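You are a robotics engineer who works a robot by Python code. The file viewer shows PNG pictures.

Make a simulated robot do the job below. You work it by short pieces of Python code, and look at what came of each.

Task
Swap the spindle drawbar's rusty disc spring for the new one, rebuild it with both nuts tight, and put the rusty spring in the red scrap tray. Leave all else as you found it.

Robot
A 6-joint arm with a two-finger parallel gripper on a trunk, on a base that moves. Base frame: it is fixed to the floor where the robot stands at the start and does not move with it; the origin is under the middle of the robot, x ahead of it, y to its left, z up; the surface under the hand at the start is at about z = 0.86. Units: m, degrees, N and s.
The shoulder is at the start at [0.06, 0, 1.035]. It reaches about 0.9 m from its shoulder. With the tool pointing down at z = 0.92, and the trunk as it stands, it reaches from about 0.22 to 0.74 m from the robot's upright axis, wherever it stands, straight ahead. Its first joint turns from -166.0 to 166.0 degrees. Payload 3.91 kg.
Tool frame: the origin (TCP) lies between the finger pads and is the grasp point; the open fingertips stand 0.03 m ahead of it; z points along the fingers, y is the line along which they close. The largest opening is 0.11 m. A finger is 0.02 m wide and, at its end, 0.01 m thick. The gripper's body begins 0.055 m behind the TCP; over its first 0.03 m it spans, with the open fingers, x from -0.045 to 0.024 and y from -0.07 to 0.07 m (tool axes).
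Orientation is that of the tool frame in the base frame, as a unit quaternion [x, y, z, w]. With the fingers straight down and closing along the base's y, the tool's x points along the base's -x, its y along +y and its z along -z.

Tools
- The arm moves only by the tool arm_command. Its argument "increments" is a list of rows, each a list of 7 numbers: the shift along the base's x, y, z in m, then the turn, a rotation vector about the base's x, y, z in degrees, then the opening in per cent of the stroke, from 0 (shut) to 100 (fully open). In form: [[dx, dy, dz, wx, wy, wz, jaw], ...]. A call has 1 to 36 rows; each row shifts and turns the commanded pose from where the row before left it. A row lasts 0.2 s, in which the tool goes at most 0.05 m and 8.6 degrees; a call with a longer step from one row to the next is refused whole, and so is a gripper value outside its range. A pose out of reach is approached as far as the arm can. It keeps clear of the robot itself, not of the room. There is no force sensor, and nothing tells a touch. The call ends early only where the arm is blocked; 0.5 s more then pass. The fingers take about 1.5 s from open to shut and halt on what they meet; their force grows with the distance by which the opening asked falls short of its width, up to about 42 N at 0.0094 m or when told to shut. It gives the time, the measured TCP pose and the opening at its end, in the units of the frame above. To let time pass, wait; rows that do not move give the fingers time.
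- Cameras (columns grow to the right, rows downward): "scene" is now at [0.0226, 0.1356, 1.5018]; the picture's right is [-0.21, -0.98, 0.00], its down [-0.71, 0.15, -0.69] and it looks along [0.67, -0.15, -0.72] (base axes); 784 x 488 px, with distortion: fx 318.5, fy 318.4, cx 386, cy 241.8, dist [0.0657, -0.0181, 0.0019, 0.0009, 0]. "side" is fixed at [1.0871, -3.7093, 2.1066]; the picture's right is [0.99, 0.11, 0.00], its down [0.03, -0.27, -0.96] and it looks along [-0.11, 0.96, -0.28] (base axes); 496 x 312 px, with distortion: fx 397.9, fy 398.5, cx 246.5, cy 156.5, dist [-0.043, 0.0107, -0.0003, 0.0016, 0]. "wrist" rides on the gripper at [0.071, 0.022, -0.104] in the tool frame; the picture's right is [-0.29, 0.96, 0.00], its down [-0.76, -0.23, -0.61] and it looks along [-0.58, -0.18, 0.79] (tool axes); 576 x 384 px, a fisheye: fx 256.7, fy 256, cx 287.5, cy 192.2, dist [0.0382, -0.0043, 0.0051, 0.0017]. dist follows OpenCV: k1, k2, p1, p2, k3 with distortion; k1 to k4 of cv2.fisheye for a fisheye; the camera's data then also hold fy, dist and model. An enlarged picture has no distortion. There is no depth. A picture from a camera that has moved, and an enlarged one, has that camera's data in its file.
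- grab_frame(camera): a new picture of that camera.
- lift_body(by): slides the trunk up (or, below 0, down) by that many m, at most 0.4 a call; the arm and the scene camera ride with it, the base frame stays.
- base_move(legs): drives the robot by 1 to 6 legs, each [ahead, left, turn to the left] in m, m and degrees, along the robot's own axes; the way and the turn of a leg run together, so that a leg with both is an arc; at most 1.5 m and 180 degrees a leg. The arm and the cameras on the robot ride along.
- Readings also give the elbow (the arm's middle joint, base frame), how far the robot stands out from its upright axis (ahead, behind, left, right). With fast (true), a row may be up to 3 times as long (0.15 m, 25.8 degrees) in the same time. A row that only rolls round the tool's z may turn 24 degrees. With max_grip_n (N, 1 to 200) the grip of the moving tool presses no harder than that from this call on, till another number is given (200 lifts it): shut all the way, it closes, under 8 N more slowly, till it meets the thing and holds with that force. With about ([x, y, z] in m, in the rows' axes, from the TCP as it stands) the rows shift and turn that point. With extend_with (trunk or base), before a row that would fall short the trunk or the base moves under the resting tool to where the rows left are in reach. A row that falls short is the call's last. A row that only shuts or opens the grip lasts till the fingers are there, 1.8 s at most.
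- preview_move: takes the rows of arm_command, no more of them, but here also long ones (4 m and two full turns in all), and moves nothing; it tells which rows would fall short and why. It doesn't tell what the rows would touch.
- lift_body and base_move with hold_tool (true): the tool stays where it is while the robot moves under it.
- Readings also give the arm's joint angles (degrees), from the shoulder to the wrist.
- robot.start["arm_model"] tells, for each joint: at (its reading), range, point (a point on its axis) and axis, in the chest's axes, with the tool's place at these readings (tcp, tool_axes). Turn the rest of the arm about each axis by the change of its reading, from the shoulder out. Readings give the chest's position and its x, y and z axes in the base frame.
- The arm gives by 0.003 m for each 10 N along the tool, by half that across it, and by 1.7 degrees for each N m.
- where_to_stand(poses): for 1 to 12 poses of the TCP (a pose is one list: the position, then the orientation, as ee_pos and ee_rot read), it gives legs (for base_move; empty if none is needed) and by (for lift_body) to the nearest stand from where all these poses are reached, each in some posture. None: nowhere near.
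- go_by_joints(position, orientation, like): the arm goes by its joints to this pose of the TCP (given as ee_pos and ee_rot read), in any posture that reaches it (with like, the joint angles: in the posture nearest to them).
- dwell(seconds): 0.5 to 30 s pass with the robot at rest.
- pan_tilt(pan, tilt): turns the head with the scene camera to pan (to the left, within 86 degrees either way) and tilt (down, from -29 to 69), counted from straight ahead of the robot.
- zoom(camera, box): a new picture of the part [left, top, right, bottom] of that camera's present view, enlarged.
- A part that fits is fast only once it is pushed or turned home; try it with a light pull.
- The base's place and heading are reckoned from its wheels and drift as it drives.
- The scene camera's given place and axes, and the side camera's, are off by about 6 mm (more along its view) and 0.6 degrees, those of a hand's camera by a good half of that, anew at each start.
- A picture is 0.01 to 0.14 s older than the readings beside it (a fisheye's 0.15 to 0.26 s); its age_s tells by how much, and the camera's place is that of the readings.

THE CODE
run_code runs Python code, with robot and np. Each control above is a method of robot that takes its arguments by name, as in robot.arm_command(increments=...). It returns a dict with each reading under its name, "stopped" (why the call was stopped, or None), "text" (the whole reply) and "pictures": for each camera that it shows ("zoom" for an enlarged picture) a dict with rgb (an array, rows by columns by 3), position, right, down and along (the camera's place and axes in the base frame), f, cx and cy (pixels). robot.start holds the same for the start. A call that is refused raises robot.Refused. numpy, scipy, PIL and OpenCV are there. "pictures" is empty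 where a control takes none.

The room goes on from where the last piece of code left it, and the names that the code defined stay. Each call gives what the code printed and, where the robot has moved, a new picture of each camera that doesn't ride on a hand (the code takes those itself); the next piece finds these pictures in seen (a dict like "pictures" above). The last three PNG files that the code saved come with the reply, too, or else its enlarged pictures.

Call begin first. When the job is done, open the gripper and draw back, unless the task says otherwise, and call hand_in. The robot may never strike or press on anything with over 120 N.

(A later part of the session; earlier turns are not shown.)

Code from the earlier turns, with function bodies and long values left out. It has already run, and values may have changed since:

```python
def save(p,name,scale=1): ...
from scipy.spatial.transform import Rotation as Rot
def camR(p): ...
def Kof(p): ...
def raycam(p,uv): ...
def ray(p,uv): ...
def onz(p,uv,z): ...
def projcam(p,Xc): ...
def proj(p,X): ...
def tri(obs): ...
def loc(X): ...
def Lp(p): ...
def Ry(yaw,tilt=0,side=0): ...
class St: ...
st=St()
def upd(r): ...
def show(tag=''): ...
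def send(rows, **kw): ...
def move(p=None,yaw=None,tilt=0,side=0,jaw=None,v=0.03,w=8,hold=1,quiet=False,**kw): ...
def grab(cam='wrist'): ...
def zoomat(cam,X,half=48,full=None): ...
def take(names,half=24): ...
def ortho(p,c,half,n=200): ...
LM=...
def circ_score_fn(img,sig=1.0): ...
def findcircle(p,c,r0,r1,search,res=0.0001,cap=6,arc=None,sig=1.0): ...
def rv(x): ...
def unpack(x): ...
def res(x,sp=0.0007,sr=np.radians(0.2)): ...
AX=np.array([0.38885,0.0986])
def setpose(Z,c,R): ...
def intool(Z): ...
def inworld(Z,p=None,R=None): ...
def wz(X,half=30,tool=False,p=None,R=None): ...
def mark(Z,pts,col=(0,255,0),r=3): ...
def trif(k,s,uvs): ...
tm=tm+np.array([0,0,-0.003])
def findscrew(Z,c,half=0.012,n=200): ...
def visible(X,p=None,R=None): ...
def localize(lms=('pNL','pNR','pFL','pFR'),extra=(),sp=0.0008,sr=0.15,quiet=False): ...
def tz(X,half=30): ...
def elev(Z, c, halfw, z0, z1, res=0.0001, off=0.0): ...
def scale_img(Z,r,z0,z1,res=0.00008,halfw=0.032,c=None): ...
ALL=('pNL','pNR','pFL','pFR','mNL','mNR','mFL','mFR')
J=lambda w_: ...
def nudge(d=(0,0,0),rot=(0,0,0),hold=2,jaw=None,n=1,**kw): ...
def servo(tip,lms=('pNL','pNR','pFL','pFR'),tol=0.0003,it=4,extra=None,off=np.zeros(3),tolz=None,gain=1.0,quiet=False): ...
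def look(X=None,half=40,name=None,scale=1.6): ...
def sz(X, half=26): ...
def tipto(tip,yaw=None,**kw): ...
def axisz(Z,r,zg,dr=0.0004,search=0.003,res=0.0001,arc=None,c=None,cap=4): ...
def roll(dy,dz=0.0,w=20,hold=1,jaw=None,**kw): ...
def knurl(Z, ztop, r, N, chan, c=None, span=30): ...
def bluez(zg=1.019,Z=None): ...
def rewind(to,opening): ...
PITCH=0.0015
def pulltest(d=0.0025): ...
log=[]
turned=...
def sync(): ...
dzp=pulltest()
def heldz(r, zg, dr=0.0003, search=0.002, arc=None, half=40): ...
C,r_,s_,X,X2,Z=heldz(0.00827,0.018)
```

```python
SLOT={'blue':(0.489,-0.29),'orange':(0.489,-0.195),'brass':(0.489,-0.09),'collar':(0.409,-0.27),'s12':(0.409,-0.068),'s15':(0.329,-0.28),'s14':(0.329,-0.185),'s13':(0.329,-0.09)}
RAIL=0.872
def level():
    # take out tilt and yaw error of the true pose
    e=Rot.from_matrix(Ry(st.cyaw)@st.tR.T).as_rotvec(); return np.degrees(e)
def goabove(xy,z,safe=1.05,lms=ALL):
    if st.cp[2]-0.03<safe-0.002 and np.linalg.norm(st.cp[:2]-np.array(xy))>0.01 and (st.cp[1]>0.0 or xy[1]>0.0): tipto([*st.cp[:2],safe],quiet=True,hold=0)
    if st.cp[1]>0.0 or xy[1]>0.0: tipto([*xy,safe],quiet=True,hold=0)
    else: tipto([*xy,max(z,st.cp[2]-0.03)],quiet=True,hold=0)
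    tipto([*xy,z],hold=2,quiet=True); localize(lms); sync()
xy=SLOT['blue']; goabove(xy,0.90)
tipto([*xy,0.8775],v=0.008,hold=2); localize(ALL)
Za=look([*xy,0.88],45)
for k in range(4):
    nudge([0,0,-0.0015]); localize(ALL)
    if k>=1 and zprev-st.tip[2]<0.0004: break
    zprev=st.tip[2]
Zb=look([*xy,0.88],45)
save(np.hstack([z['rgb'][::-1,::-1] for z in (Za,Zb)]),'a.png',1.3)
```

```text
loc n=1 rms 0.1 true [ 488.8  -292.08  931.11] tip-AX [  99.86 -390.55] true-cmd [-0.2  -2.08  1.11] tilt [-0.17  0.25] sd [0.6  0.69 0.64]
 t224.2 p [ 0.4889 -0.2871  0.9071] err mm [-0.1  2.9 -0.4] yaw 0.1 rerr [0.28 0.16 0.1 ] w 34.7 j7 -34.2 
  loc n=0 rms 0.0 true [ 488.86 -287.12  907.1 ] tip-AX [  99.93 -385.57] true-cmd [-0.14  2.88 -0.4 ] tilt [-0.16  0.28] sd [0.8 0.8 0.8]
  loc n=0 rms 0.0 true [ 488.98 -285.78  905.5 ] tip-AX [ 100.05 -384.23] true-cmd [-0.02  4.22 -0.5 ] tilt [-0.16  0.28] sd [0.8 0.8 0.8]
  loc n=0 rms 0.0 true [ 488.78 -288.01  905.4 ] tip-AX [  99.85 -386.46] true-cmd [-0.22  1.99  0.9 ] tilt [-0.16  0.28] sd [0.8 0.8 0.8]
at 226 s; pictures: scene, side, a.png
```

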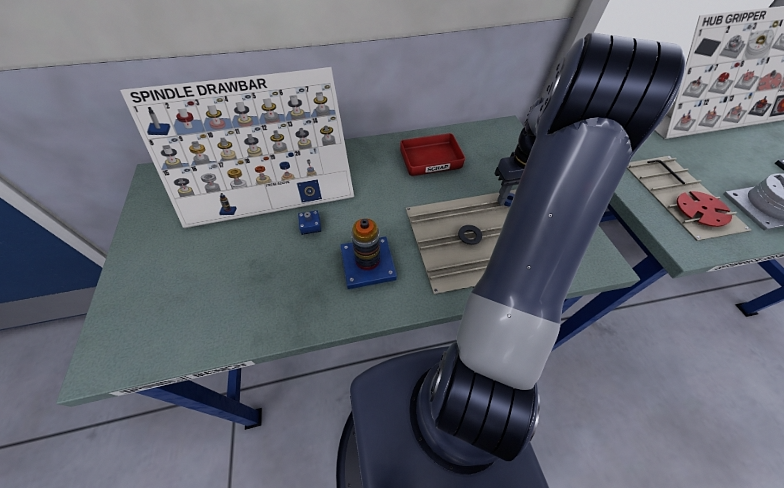

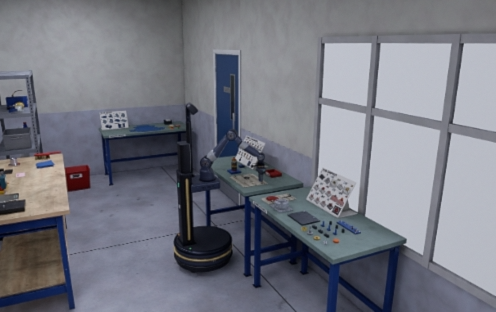

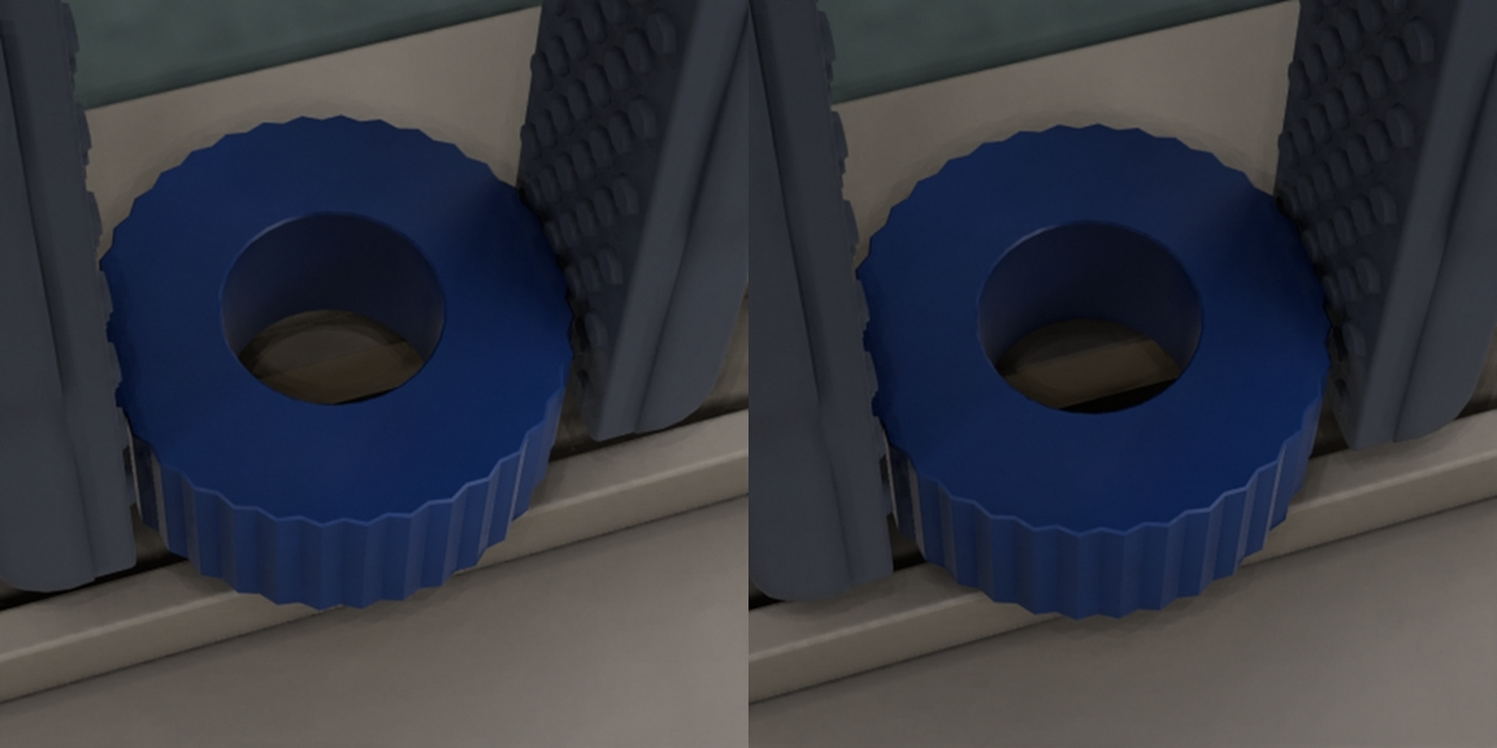

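```python
for k in range(2):
    nudge([0,0,-0.00125]); show()
nudge(jaw=J(0.05),hold=1); show()
nudge([0,0,0.05],n=3); localize(ALL); sync()
Z=tz([*xy,0.88],45)
C,r_,s_,d=findcircle(Z,[*xy,0.886],0.008,0.0086,0.006); print(C,r_,s_)
POS={'blue':C}
save(ortho(Z,[*xy,0.872],0.04,700),'a.png')
```

```text
t226.3 p [ 0.4892 -0.2887  0.9035] err mm [0.2 1.3 0.2] yaw 0.1 rerr [0.28 0.16 0.1 ] w 34.7 j7 -34.2 
 t227.0 p [ 0.4891 -0.2887  0.9034] err mm [0.1 1.3 1.4] yaw -0.0 rerr [ 0.14  0.08 -0.01] w 34.7 j7 -34.1 
 t227.8 p [ 0.4899 -0.2874  0.9022] err mm [0.9 2.6 0.2] yaw 0.1 rerr [0.14 0.08 0.1 ] w 49.6 j7 -34.1 
  loc n=1 rms 0.1 true [ 487.71 -286.87  953.41] tip-AX [  98.81 -385.4 ] true-cmd [-1.29  3.13  1.41] tilt [-0.09  0.13] sd [0.6  0.68 0.66]
[ 0.489  -0.2878  0.886 ] 0.008278791279141705 0.7152605289530337
at 229 s; pictures: scene, side, a.png
```

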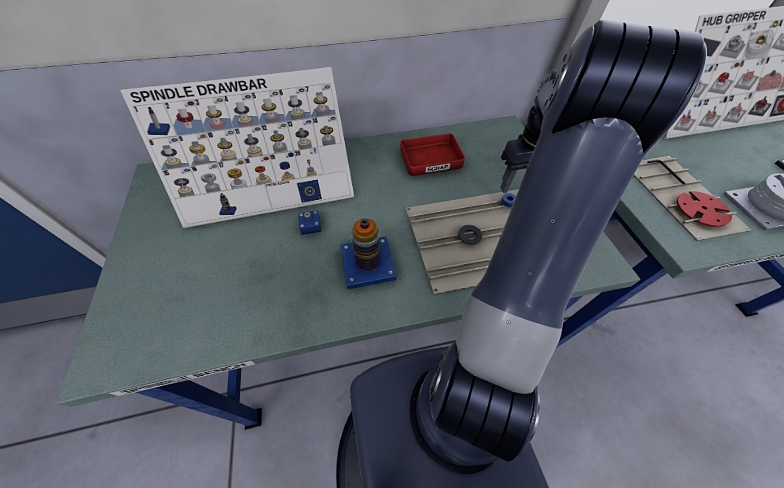

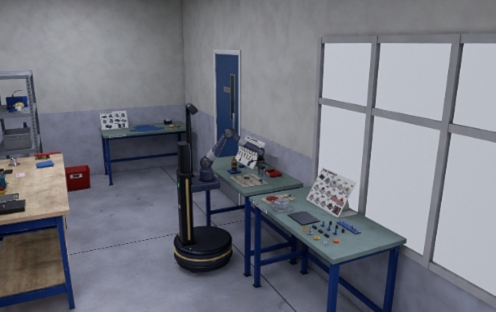

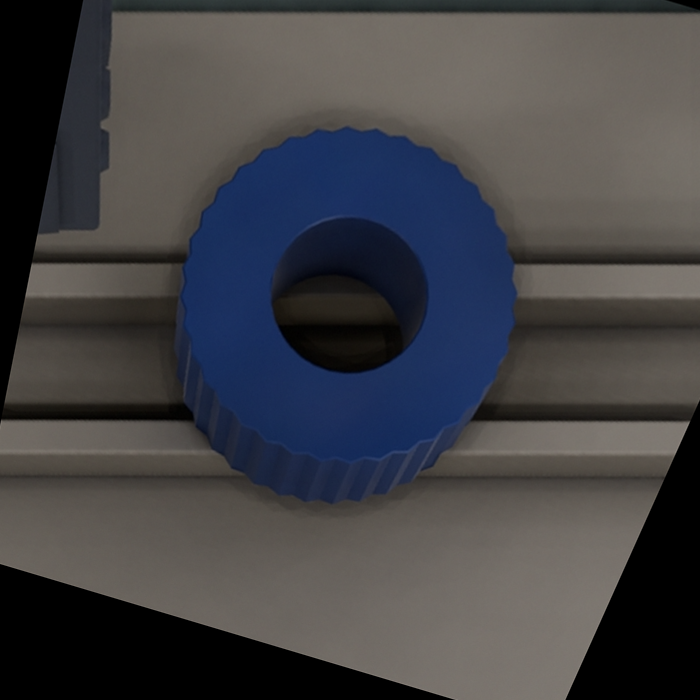

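```python
LM['hole']=np.array([*AX,1.0154])
def hole():
    try:
        Z=wz(LM['hole'],24)
        C,r_,s_,d=findcircle(Z,LM['hole'],0.0032,0.0034,0.003,res=0.0001,cap=2)
    except Exception as ex:
        print(ex); return []
    st.hole=(C,r_,s_)
    if s_<0.58 or not 0.0031<r_<0.00355: print('   hole not used',s_,r_); return []
    return [(LM['hole'],raycam(Z,proj(Z,C))[0],0.00015)]
def over(z,yaw=0,jaw=None):
    if jaw is not None: st.jaw=jaw
    if np.linalg.norm(st.cp[:2]-AX)>0.01:
        tipto([*st.cp[:2],1.05],quiet=True,hold=0); tipto([*AX,1.05],yaw,quiet=True,hold=1)
    if abs(z-1.05)>1e-4: tipto([*AX,z],yaw,quiet=True,hold=2)
    localize(); sync()
over(1.03,jaw=J(0.048))
localize(extra=hole()); print(st.hole)
tipto([*AX,1.002],v=0.01,hold=2)
servo([*AX,0.9992],tol=0.0005,tolz=0.0005,gain=0.7,extra=hole,it=6); sync()
Za=look([*AX,1.002],42)
save(Za['rgb'][::-1,::-1],'a.png',1.4)
```

```text
loc n=3 rms 0.2 true [ 390.29   95.86 1058.42] tip-AX [ 1.4  -2.69] true-cmd [ 1.44 -2.74 -1.58] tilt [-0.07  0.1 ] sd [0.37 0.4  0.24]
  loc n=4 rms 0.3 true [ 390.74   95.88 1058.52] tip-AX [ 1.78 -2.67] true-cmd [0.46 0.02 0.11] tilt [-0.22  0.1 ] sd [0.22 0.19 0.23]
(array([0.3881, 0.0987, 1.0154]), np.float64(0.003260335265943737), np.float64(0.8249491283993343))
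 t236.3 p [0.3876 0.1006 1.032 ] err mm [-1.3  2.  -0. ] yaw -0.0 rerr [ 0.14  0.08 -0.01] w 48.2 j7 16.5 
  servo n=4 err [ 0.81 -2.38 -3.59] tilt [-0.2   0.09]
  servo n=4 err [-0.47 -0.38 -0.33] tilt [-0.2   0.13]
at 237 s; pictures: scene, side, a.png
```

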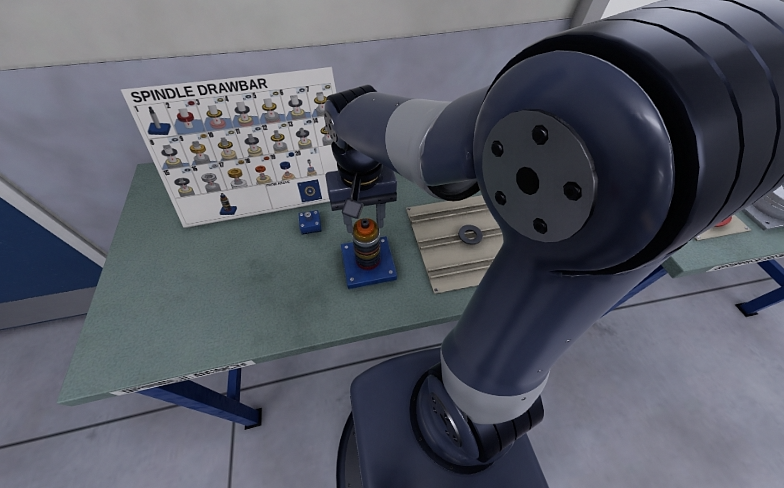

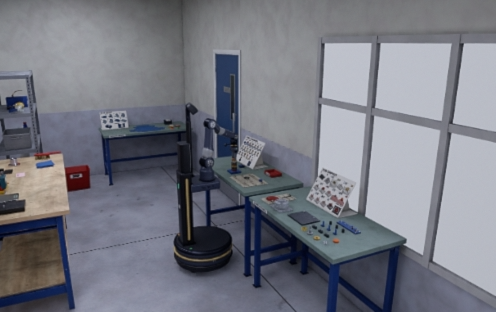

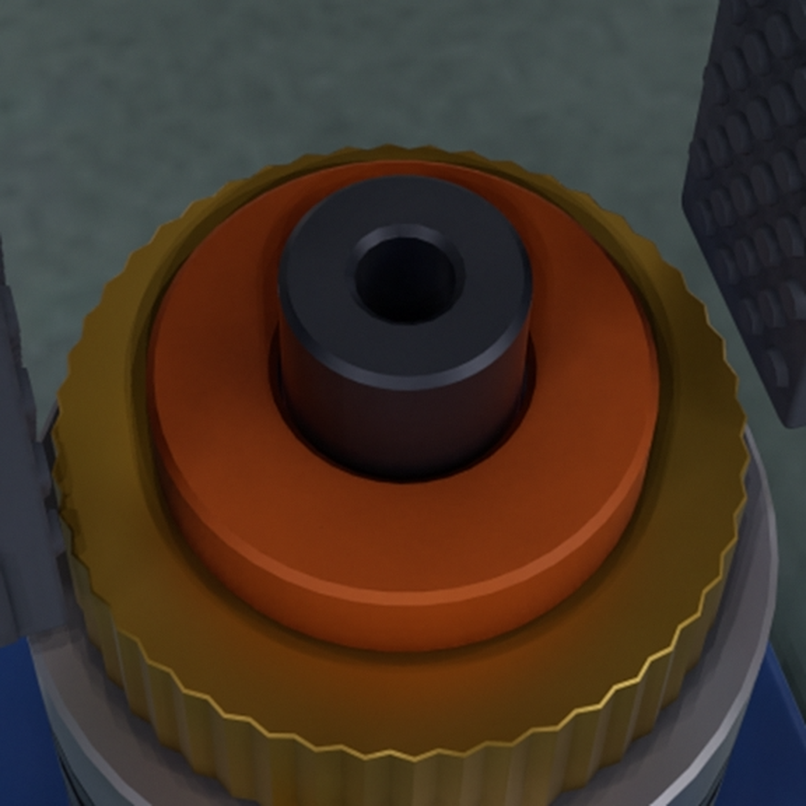

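```python
nudge(jaw=0,hold=1,max_grip_n=25); show('grip'); localize(extra=hole()); sync()
tipg=st.tip[2]
nudge([0,0,0.006],n=3); localize(extra=hole()); show()
nudge([0,0,0.04],n=8); localize(); sync(); show()
C,r_,s_,X,X2,Z=heldz(0.0086,0.030-(1.0047-tipg),dr=0.0006); print(C*1e3,r_,s_,X*1e3, 'expected top z',30-(1004.7-tipg*1e3))
save(Z['rgb'][::-1,::-1],'a.png',1.3)
save(sz([*AX,1.02],40),'c.png',1.3)
```

```text
grip t238.4 p [0.3896 0.0987 1.0292] err mm [ 0.2 -0.2 -0.3] yaw 0.1 rerr [-0.16  0.28  0.1 ] w 32.3 j7 16.5 
  loc n=4 rms 0.2 true [ 389.48   99.06 1029.61] tip-AX [0.48 0.38] true-cmd [0.05 0.15 0.08] tilt [-0.29 -0.14] sd [0.19 0.16 0.2 ]
  loc n=4 rms 0.2 true [ 389.61   99.09 1034.04] tip-AX [0.61 0.42] true-cmd [ 0.13  0.03 -1.57] tilt [-0.29 -0.14] sd [0.19 0.16 0.21]
 t239.5 p [0.389  0.0989 1.0345] err mm [-0.5 -0.1 -1.1] yaw 0.1 rerr [-0.16  0.28  0.1 ] w 32.3 j7 16.5 
  loc n=3 rms 0.4 true [ 388.99   99.9  1075.71] tip-AX [0.02 1.22] true-cmd [-0.49  0.84  0.1 ] tilt [-0.25 -0.14] sd [0.4  0.42 0.26]
 t241.6 p [0.3885 0.0998 1.0752] err mm [-0.5 -0.1 -0.5] yaw 0.1 rerr [-0.16  0.28  0.1 ] w 32.3 j7 16.5 
[ 0.3153 -0.1369 24.9106] 0.008299377306457514 0.6471854721460287 [ 0.7136  0.     24.2083] expected top z 24.910623760850058
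at 242 s; pictures: scene, side, a.png, c.png
```

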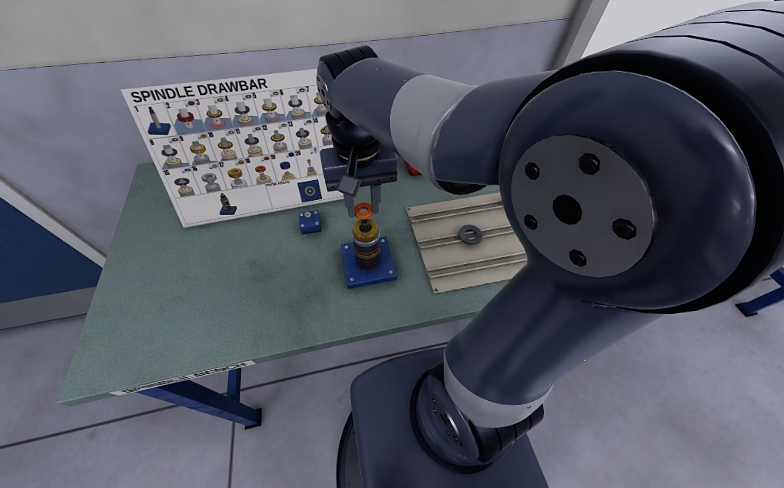

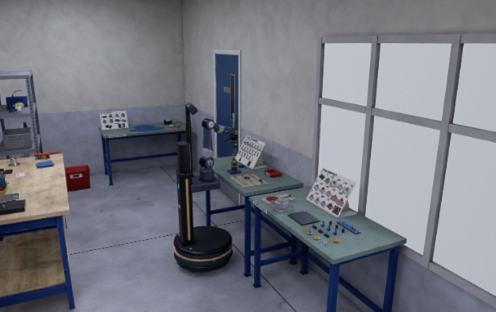

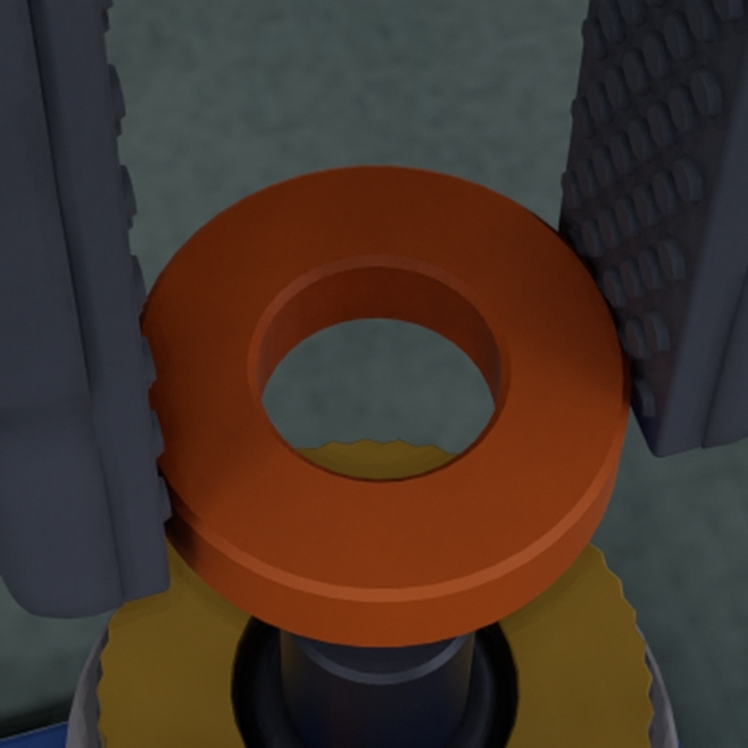

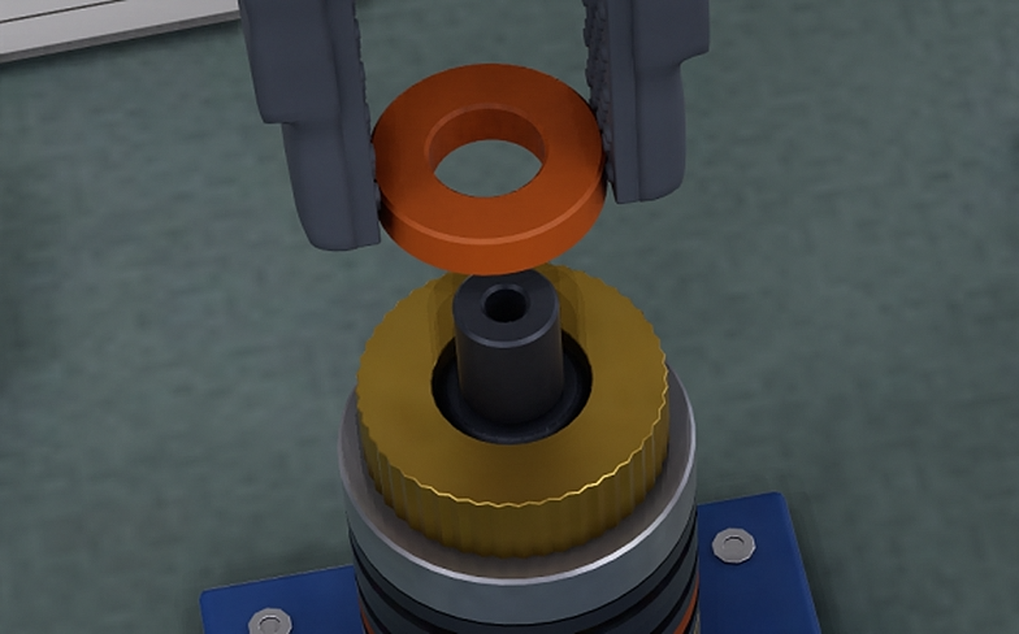

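```python
RAIL=0.8717
def place(name,below,opening,rb,h):
    xy=np.array(SLOT[name]); goabove(xy,0.90)
    tipto([*xy,RAIL+below+0.005],v=0.008,hold=2,quiet=True); localize(ALL); 
    e=np.r_[xy,RAIL+below+0.002]-st.tip; e[:2]*=0.6; nudge(e); localize(ALL)
    dz=RAIL+below-0.0006-st.tip[2]; dz=float(np.clip(dz,-0.0036,-0.0016)); nudge([0,0,dz],n=2); localize(ALL)
    Za=look([*xy,RAIL+h],52)
    nudge(jaw=J(opening),hold=1); show('open')
    nudge([0,0,0.05],n=4); localize(ALL); sync()
    Z=tz([*xy,RAIL+h],45)
    C,r_,s_,d=findcircle(Z,[*xy,RAIL+h],rb-0.0003,rb+0.0003,0.005,res=0.00015); print('placed',name,C,r_,s_); POS[name]=C
    save(np.hstack([Za['rgb'][::-1,::-1],ortho(Z,[*xy,RAIL+h],0.04,576)]),'a.png',1.2)
place('orange',0.0021,0.048,0.0083,0.007)
```

```text
loc n=2 rms 0.2 true [ 490.03 -195.57  929.47] tip-AX [ 101.03 -294.22] true-cmd [ 1.03 -0.57 -0.53] tilt [-0.28 -0.09] sd [0.29 0.48 0.31]
  loc n=2 rms 0.1 true [ 488.34 -194.79  908.8 ] tip-AX [  99.36 -293.39] true-cmd [-0.66  0.21 -0.  ] tilt [-0.25 -0.01] sd [0.27 0.46 0.3 ]
  loc n=2 rms 0.2 true [ 487.71 -193.69  906.61] tip-AX [  98.72 -292.31] true-cmd [-1.76  1.44  0.81] tilt [-0.26 -0.04] sd [0.27 0.49 0.3 ]
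  loc n=2 rms 0.1 true [ 487.92 -194.64  903.41] tip-AX [  98.94 -293.24] true-cmd [-1.55  0.49  1.03] tilt [-0.26  0.01] sd [0.27 0.47 0.29]
open t250.6 p [ 0.4869 -0.1947  0.9014] err mm [-2.5  0.4 -1. ] yaw 0.1 rerr [-0.05  0.25  0.1 ] w 48.5 j7 -24.5 
  loc n=2 rms 0.2 true [ 486.23 -194.48  953.37] tip-AX [  97.26 -293.04] true-cmd [-3.25  0.65  0.99] tilt [-0.24  0.06] sd [0.33 0.51 0.34]
placed orange [ 0.4879 -0.1941  0.8787] 0.008306455169474987 0.8077921634082169
at 252 s; pictures: scene, side, a.png
```

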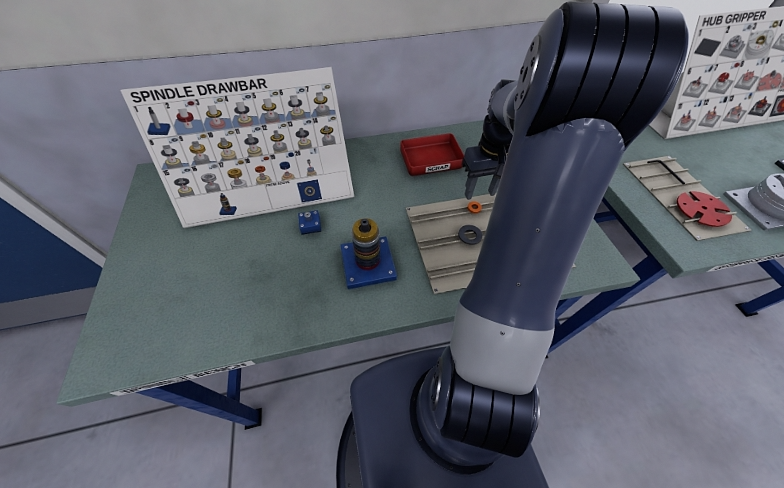

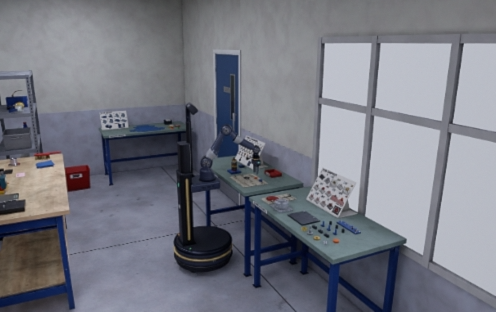

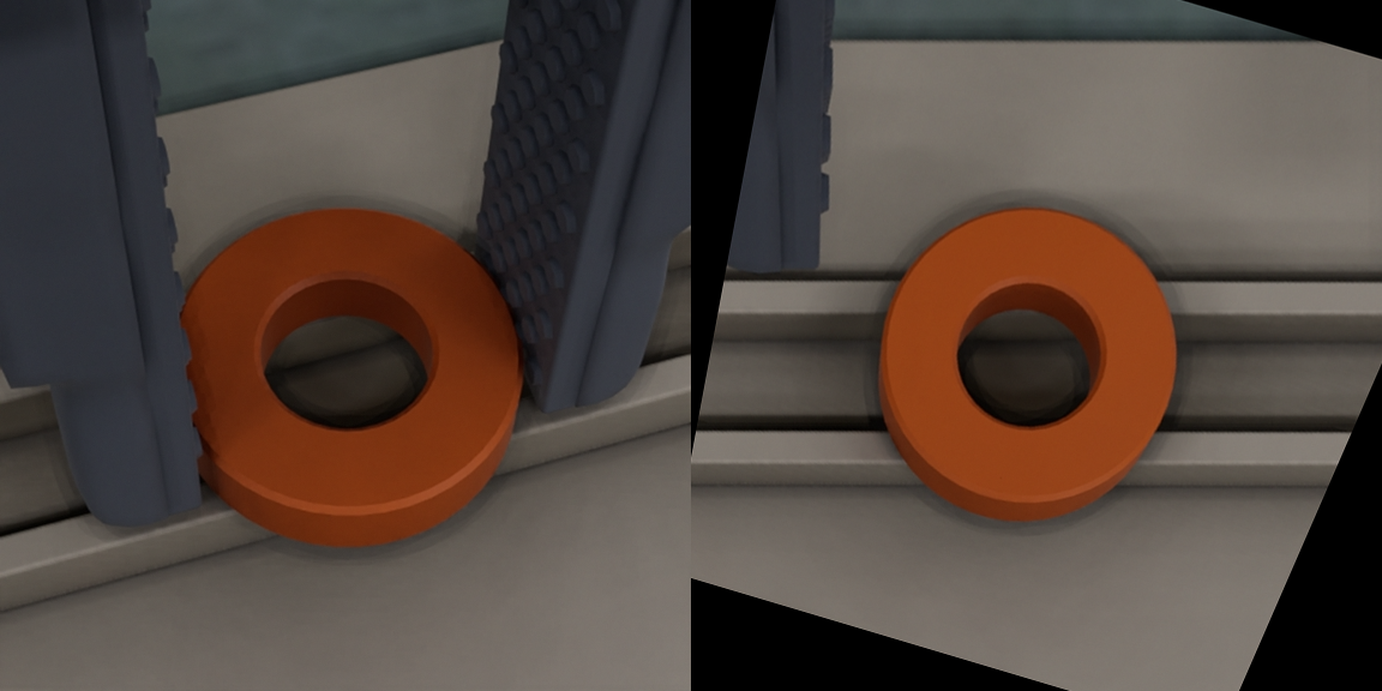

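```python
over(1.02,jaw=J(0.064)); localize(extra=hole()); sync()
REF1=tz([*AX,0.998],46)
o=axisz(REF1,0.0123,0.9974,dr=0.0008); print(o[:4]); RB=o[1]
YE=[1,0.3,-1.3]
for N in (44,46,48,50,52): print(N,np.round(knurl(REF1,0.9974,0.0238,N,YE,span=40),3))
save(ortho(REF1,[*AX,0.9974],0.032,800),'a.png')
def brassz(zg,Z=None):
    Z=Z or tz([*AX,zg],46)
    o1=axisz(Z,RB,zg,search=0.002,dr=0.0002,res=0.00012)
    kn=knurl(Z,o1[0],0.0238,48,YE)
    print('   brass z %.2f (s %.2f r %.2f off %.2f)'%(o1[0]*1e3,o1[3],o1[1]*1e3,o1[2]*1e3),'knurl',np.round(kn,2))
    return Z,o1[0],kn
roll(-140); tipto([*AX,0.988],v=0.01,hold=2)
servo([*AX,0.9857],tol=0.0005,tolz=0.0007,gain=0.7,extra=hole,it=6); sync()
nudge(jaw=0,hold=1,max_grip_n=200); show('grip'); localize(extra=hole()); Z0,_,_=brassz(0.9974)
for k in range(3):
    roll(3,hold=2); show(); localize(extra=hole(),quiet=True); Z,_,_=brassz(0.9974)
turned=9
save(np.hstack([z['rgb'][::-1,::-1] for z in (Z0,Z)]),'b.png',1.2)
```

```text
loc n=3 rms 0.4 true [ 388.35   97.81 1049.58] tip-AX [-0.65 -0.86] true-cmd [-0.5  -0.79 -0.42] tilt [-0.3  -0.15] sd [0.35 0.38 0.24]
  loc n=4 rms 0.3 true [ 388.6    97.65 1049.63] tip-AX [-0.45 -1.  ] true-cmd [ 0.25 -0.17  0.05] tilt [-0.39 -0.09] sd [0.21 0.18 0.22]
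(np.float64(0.997284858528725), np.float64(0.012398843275026487), np.float64(7.612858189304051e-05), np.float64(0.6793342152835874))
44 [1.895 0.038 0.132]
46 [0.856 0.141 0.09 ]
48 [0.068 0.189 0.024]
50 [6.541 0.123 0.102]
52 [5.845 0.018 0.134]
 t260.9 p [0.3915 0.0957 1.0177] err mm [ 2.7 -2.9 -0.3] yaw -140.1 rerr [ 0.02 -0.23 -0.09] w 64.7 j7 156.4 
  servo n=4 err [-2.84  1.14 -2.6 ] tilt [ 0.11 -0.02]
  servo n=4 err [-0.89 -0.23 -0.03] tilt [ 0.1  -0.06]
  servo n=4 err [-0.06 -0.04  0.22] tilt [ 0.11 -0.05]
grip t263.6 p [0.3887 0.0981 1.0159] err mm [-0.1 -0.6  0.4] yaw -140.1 rerr [ 0.01 -0.11 -0.09] w 46.9 j7 156.6 
  loc n=4 rms 0.2 true [ 388.8    98.61 1015.18] tip-AX [-0.04 -0.01] true-cmd [-0.06 -0.05 -0.31] tilt [ 0.02 -0.06] sd [0.18 0.15 0.19]
   brass z 997.26 (s 0.71 r 12.39 off 0.03) knurl [7.44 0.19 0.02]
 t264.3 p [0.3887 0.098  1.0159] err mm [-0.2 -0.7  0.4] yaw -137.5 rerr [-0.   -0.   -0.48] w 46.9 j7 154.0 
   brass z 997.17 (s 0.70 r 12.40 off 0.08) knurl [2.36 0.19 0.02]
 t265.0 p [0.3887 0.0981 1.0159] err mm [-0.1 -0.6  0.4] yaw -134.6 rerr [-0.   -0.   -0.61] w 46.9 j7 150.9 
   brass z 997.20 (s 0.68 r 12.40 off 0.07) knurl [5.37 0.19 0.02]
 t265.7 p [0.3887 0.0981 1.0159] err mm [-0.1 -0.6  0.4] yaw -131.8 rerr [-0.   -0.   -0.77] w 46.9 j7 148.3 
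   brass z 997.24 (s 0.67 r 12.40 off 0.04) knurl [0.57 0.19 0.02]
at 266 s; pictures: scene, side, a.png, b.png
```

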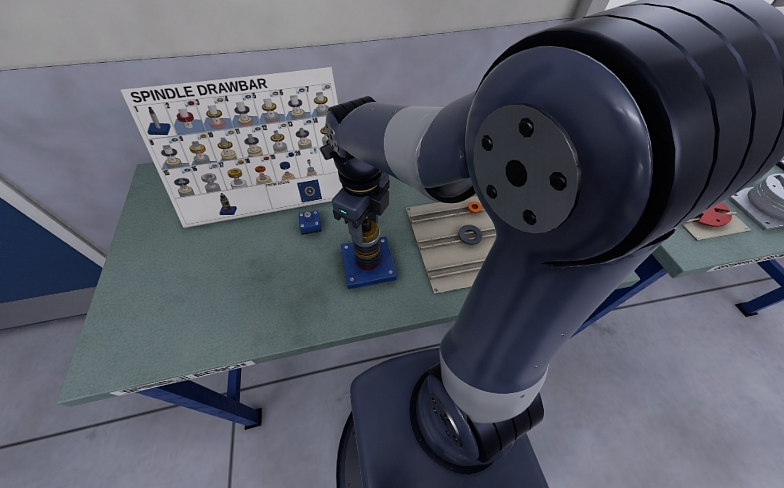

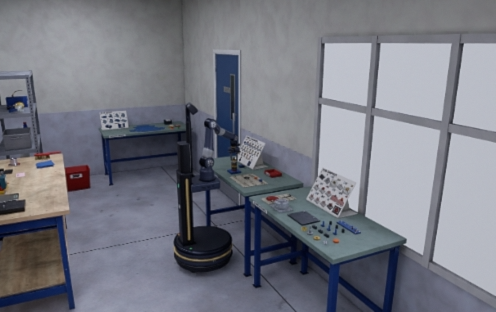

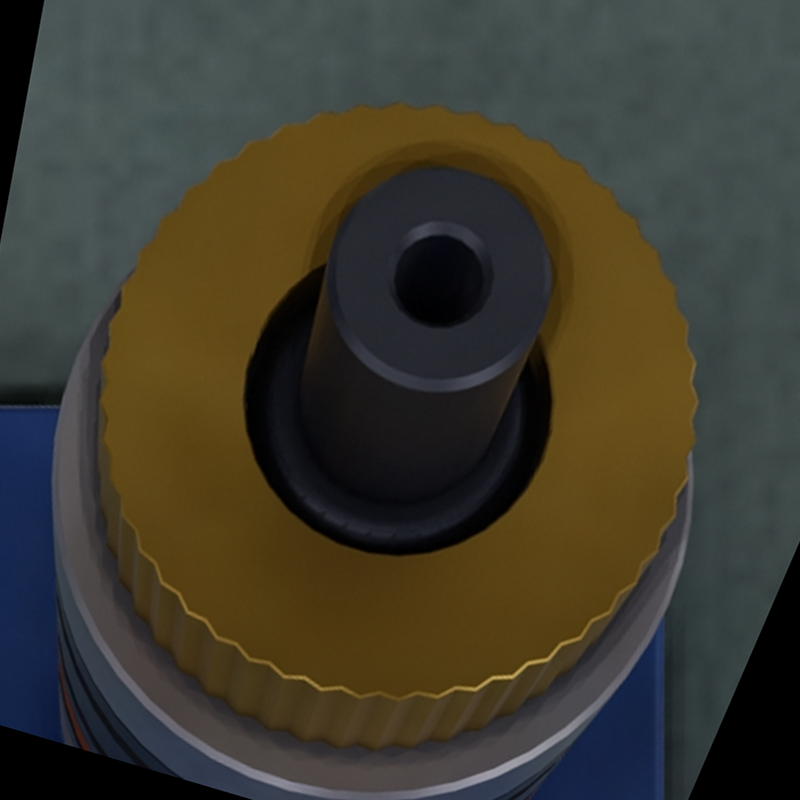

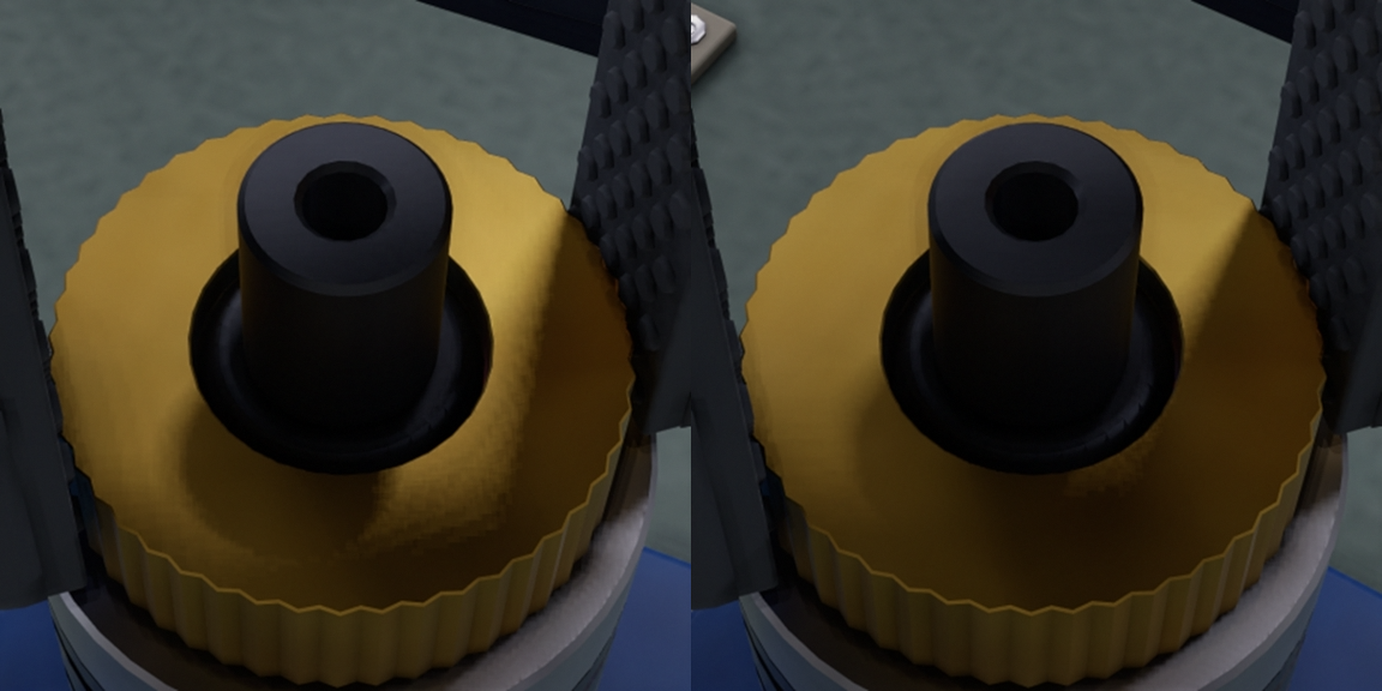

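```python
roll(140,dz=PITCH*140/360); turned+=140; show(); localize(extra=hole()); Z1,zb,_=brassz(0.998)
roll(161,dz=PITCH*161/360); turned+=161; show(); localize(extra=hole()); Z2,zb,_=brassz(0.9986); print(turned)
save(np.hstack([z['rgb'][::-1,::-1] for z in (Z1,Z2)]),'b.png',1.2)
```

```text
t269.5 p [0.3888 0.098  1.0165] err mm [-0.  -0.6  0.4] yaw 9.2 rerr [0.02 0.11 0.16] w 46.9 j7 7.4 
  loc n=3 rms 0.4 true [ 388.87   98.58 1015.91] tip-AX [-0.02  0.02] true-cmd [ 0.01 -0.09 -0.16] tilt [-0.07  0.08] sd [0.25 0.14 0.31]
   brass z 997.74 (s 0.67 r 12.34 off 0.03) knurl [3.56 0.2  0.03]
 t273.6 p [0.3879 0.0986 1.0169] err mm [-1.  -0.1  0.2] yaw 170.2 rerr [-0.08 -0.21  0.2 ] w 46.9 j7 -153.6 
  loc n=4 rms 0.3 true [ 388.87   98.63 1016.63] tip-AX [ 0.08 -0.01] true-cmd [ 0.02 -0.03 -0.11] tilt [ 0.11 -0.08] sd [0.18 0.16 0.2 ]
   brass z 998.47 (s 0.72 r 12.42 off 0.06) knurl [6.7  0.19 0.02]
310
at 274 s; pictures: scene, side, b.png
```

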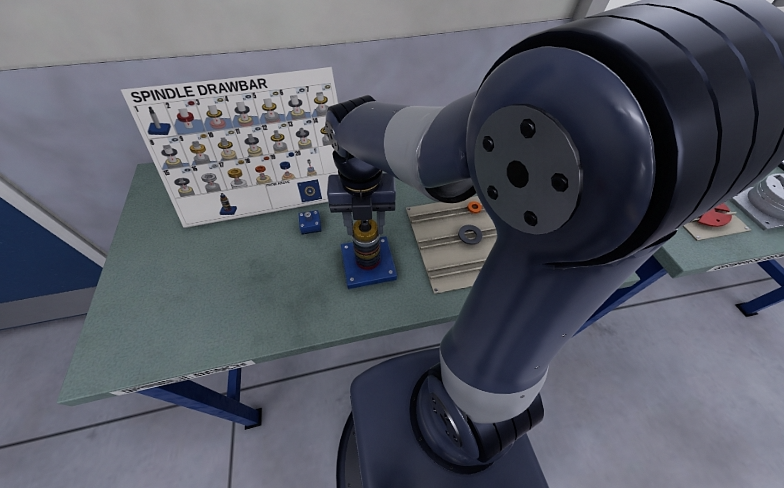

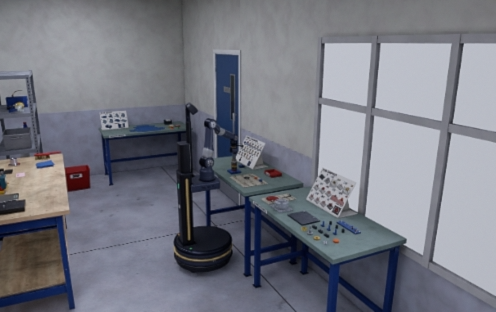

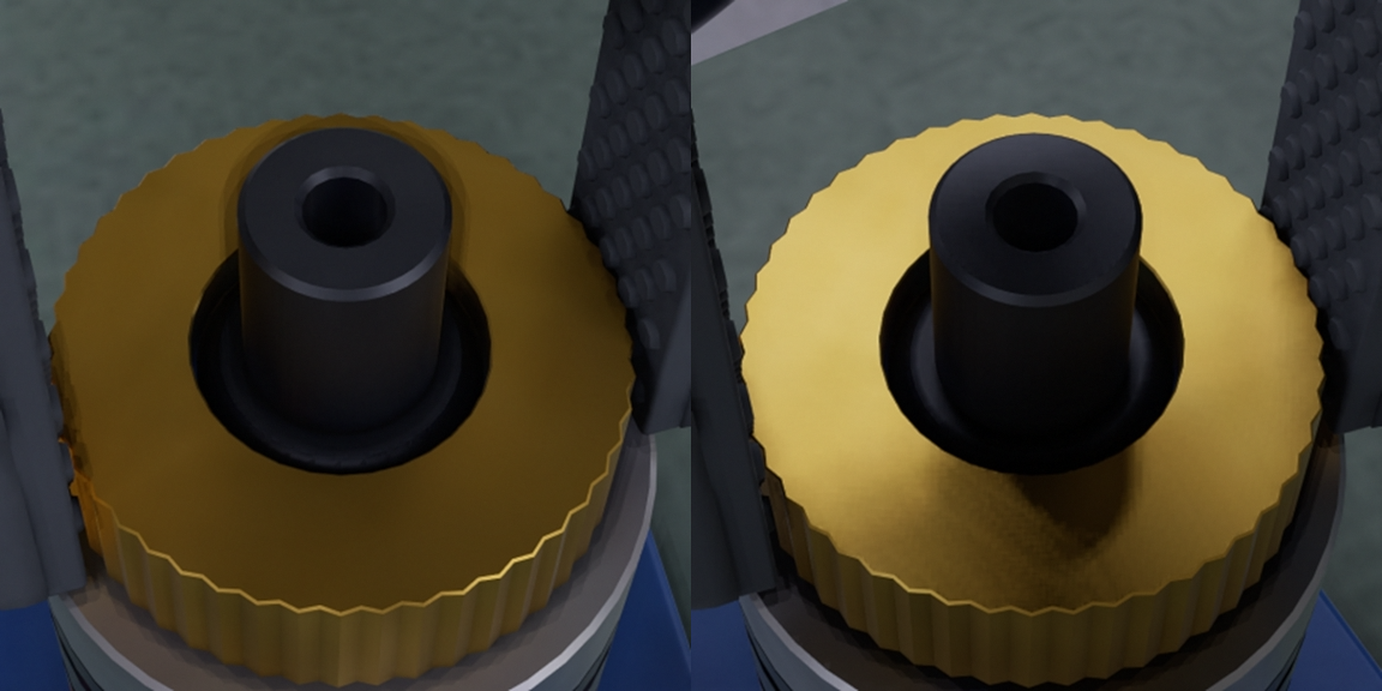

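```python
def stroke_off():
    global turned,zb
    rewind(-140,0.058)
    servo([*AX,zb-0.0117],tol=0.0005,tolz=0.0008,gain=0.7,quiet=True,it=4,extra=hole); sync()
    nudge(jaw=0,hold=1); localize(extra=hole())
    roll(310,dz=PITCH*310/360); turned+=310; show(); localize(extra=hole()); Z,zb,_=brassz(zb+0.0013); print('turned',turned); return Z
log=[]
for k in range(4):
    log.append(stroke_off())
    if k>=1:
        dzp=pulltest(0.002)
        if dzp>0.0008: print('FREE?'); break
localize(extra=hole()); Z,z_,_=brassz(zb+max(dzp,0))
save(np.hstack([z['rgb'][::-1,::-1] for z in log[-2:]+[Z]]),'a.png')
save(sz([*AX,1.0],36),'c.png',1.3)
```

```text
loc n=4 rms 0.2 true [ 389.     98.94 1017.14] tip-AX [0.19 0.2 ] true-cmd [-0.23  0.43 -0.34] tilt [ 0.09 -0.27] sd [0.18 0.15 0.19]
 t288.4 p [0.389  0.0986 1.0177] err mm [-0.2  0.1 -1.1] yaw 170.0 rerr [-0.23 -0.28 -0.02] w 47.1 j7 -153.3 
  loc n=4 rms 0.4 true [ 389.08   98.63 1018.49] tip-AX [ 0.33 -0.11] true-cmd [-0.15  0.12 -0.28] tilt [ 0.19 -0.26] sd [0.18 0.16 0.21]
   brass z 999.73 (s 0.73 r 12.44 off 0.01) knurl [2.5  0.2  0.02]
turned 620
  loc n=4 rms 0.4 true [ 388.86   98.61 1017.21] tip-AX [-0.02  0.01] true-cmd [ 0.12 -0.24 -0.29] tilt [-0.05  0.01] sd [0.19 0.15 0.2 ]
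 t304.7 p [0.3879 0.0973 1.0181] err mm [-0.9 -1.6 -0.7] yaw 170.1 rerr [ 0.07 -0.15  0.09] w 47.1 j7 -153.8 
  loc n=4 rms 0.4 true [ 388.87   98.52 1018.58] tip-AX [ 0.1  -0.05] true-cmd [ 0.13 -0.32 -0.21] tilt [0.17 0.05] sd [0.18 0.16 0.2 ]
   brass z 1001.09 (s 0.73 r 12.48 off 0.00) knurl [6.77 0.19 0.02]
turned 930
   pull: hand rose 0.03 of 2.0 mm
  loc n=4 rms 0.3 true [ 388.79   98.52 1019.74] tip-AX [-0.09 -0.04] true-cmd [-0.08 -0.14  0.25] tilt [-0.04  0.08] sd [0.19 0.15 0.2 ]
 t319.5 p [0.3889 0.0988 1.0221] err mm [0.1 0.1 1.3] yaw 170.0 rerr [ 0.    0.   -0.02] w 47.1 j7 -153.5 
  loc n=4 rms 0.3 true [ 388.88   98.58 1021.17] tip-AX [-0.01 -0.02] true-cmd [ 0.02 -0.08  0.39] tilt [-0.08  0.  ] sd [0.18 0.16 0.2 ]
   brass z 1002.46 (s 0.78 r 12.51 off 0.01) knurl [7.09 0.19 0.02]
turned 1240
   pull: hand rose 0.04 of 2.0 mm
  loc n=4 rms 0.3 true [ 388.63   98.51 1019.95] tip-AX [-0.18 -0.15] true-cmd [-0.11  0.06 -0.3 ] tilt [ 0.08 -0.12] sd [0.19 0.15 0.2 ]
 t337.0 p [0.3887 0.0983 1.0221] err mm [-0.1 -0.1  0.6] yaw 169.9 rerr [-0.21  0.08 -0.14] w 47.0 j7 -153.0 
  loc n=4 rms 0.4 true [ 389.07   98.49 1020.89] tip-AX [ 0.14 -0.2 ] true-cmd [ 0.33  0.04 -0.65] tilt [-0.15 -0.17] sd [0.18 0.16 0.2 ]
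   brass z 1002.60 (s 0.78 r 12.51 off 0.01) knurl [2.41 0.19 0.02]
turned 1550
   pull: hand rose 0.17 of 2.0 mm
  loc n=4 rms 0.4 true [ 389.09   98.46 1021.05] tip-AX [ 0.14 -0.24] true-cmd [ 0.35  0.   -2.49] tilt [-0.18 -0.19] sd [0.19 0.16 0.2 ]
   brass z 1002.66 (s 0.79 r 12.49 off 0.02) knurl [4.86 0.19 0.02]
at 338 s; pictures: scene, side, a.png, c.png
```

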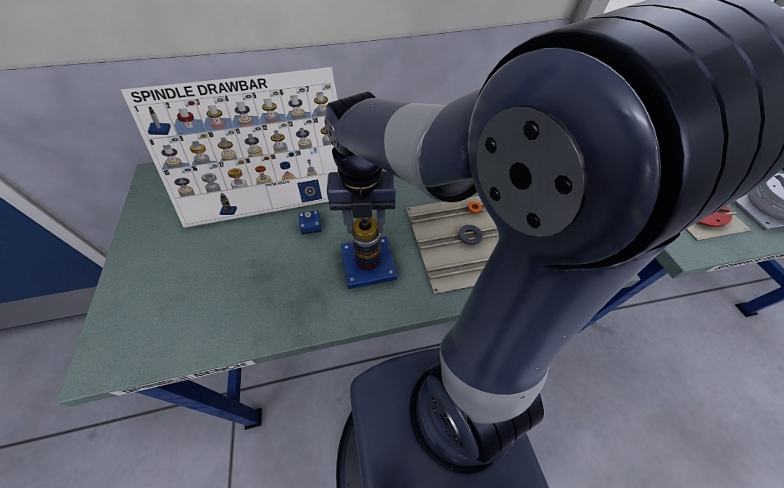

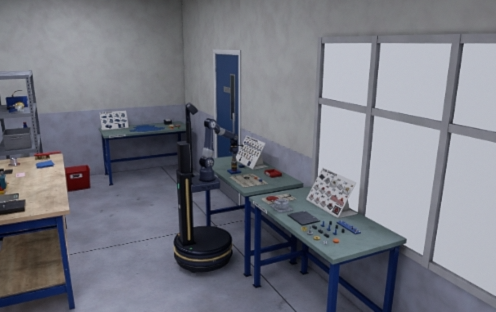

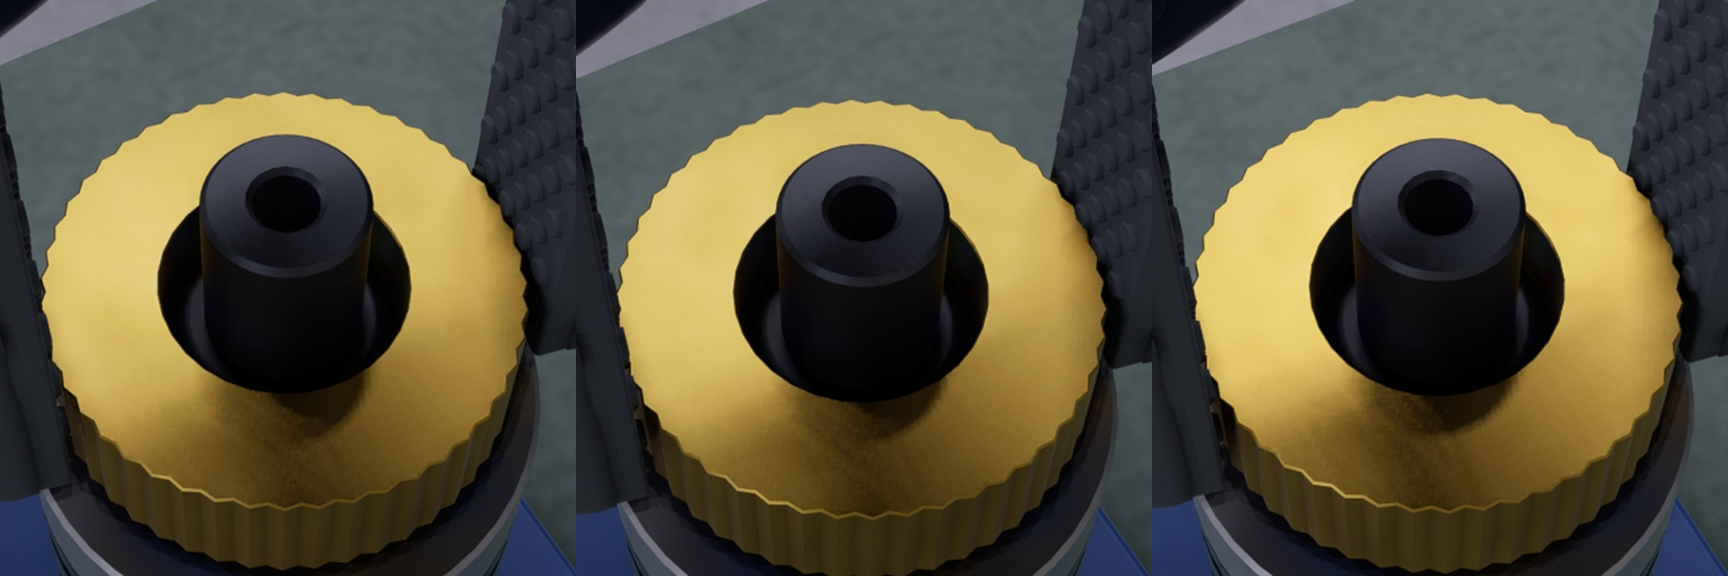

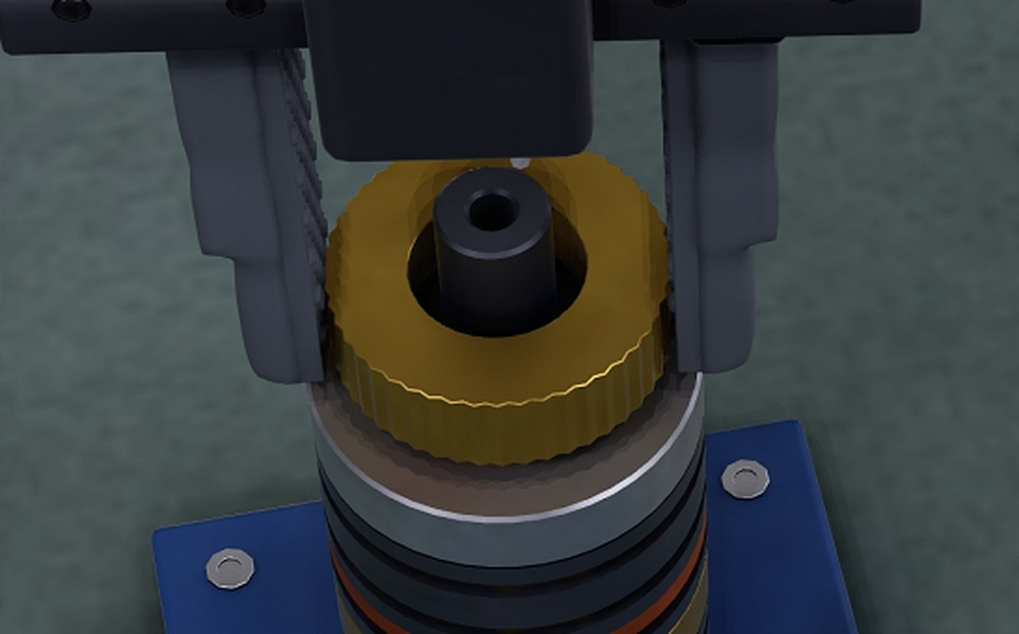

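```python
def nudge(d=(0,0,0),rot=(0,0,0),hold=5,jaw=None,n=1,**kw):
    jaw=st.jaw if jaw is None else jaw
    send([[*(np.array(d)/n),*(np.array(rot)/n),jaw]]*n+[[0,0,0,0,0,0,jaw]]*hold,**kw)
upd(robot.dwell(seconds=1)); show(); localize(extra=hole()); Z,z_,_=brassz(1.003)
dzp=pulltest(0.0025); show(); localize(extra=hole()); Z,z_,_=brassz(z_+max(dzp,0))
save(sz([*AX,1.0],36),'c.png',1.3)
```

```text
t338.8 p [0.3887 0.098  1.0222] err mm [-0.1 -0.5 -1.3] yaw 169.6 rerr [-0.21  0.08 -0.38] w 47.0 j7 -153.0 
  loc n=4 rms 0.4 true [ 389.11   98.52 1021.12] tip-AX [ 0.17 -0.18] true-cmd [ 0.37  0.07 -2.42] tilt [-0.17 -0.19] sd [0.19 0.16 0.2 ]
   brass z 1002.72 (s 0.78 r 12.49 off 0.03) knurl [4.7  0.19 0.02]
   pull: hand rose 2.11 of 2.5 mm
 t340.3 p [0.3888 0.0982 1.0227] err mm [ 0.  -0.3 -3.3] yaw 169.6 rerr [-0.21  0.08 -0.38] w 47.0 j7 -153.1 
  loc n=4 rms 0.3 true [ 388.9    98.46 1023.22] tip-AX [-0.03 -0.22] true-cmd [ 0.16  0.01 -2.81] tilt [-0.17 -0.16] sd [0.19 0.16 0.21]
   brass z 1005.19 (s 0.75 r 12.51 off 0.09) knurl [5.02 0.19 0.02]
at 340 s; pictures: scene, side, c.png
```

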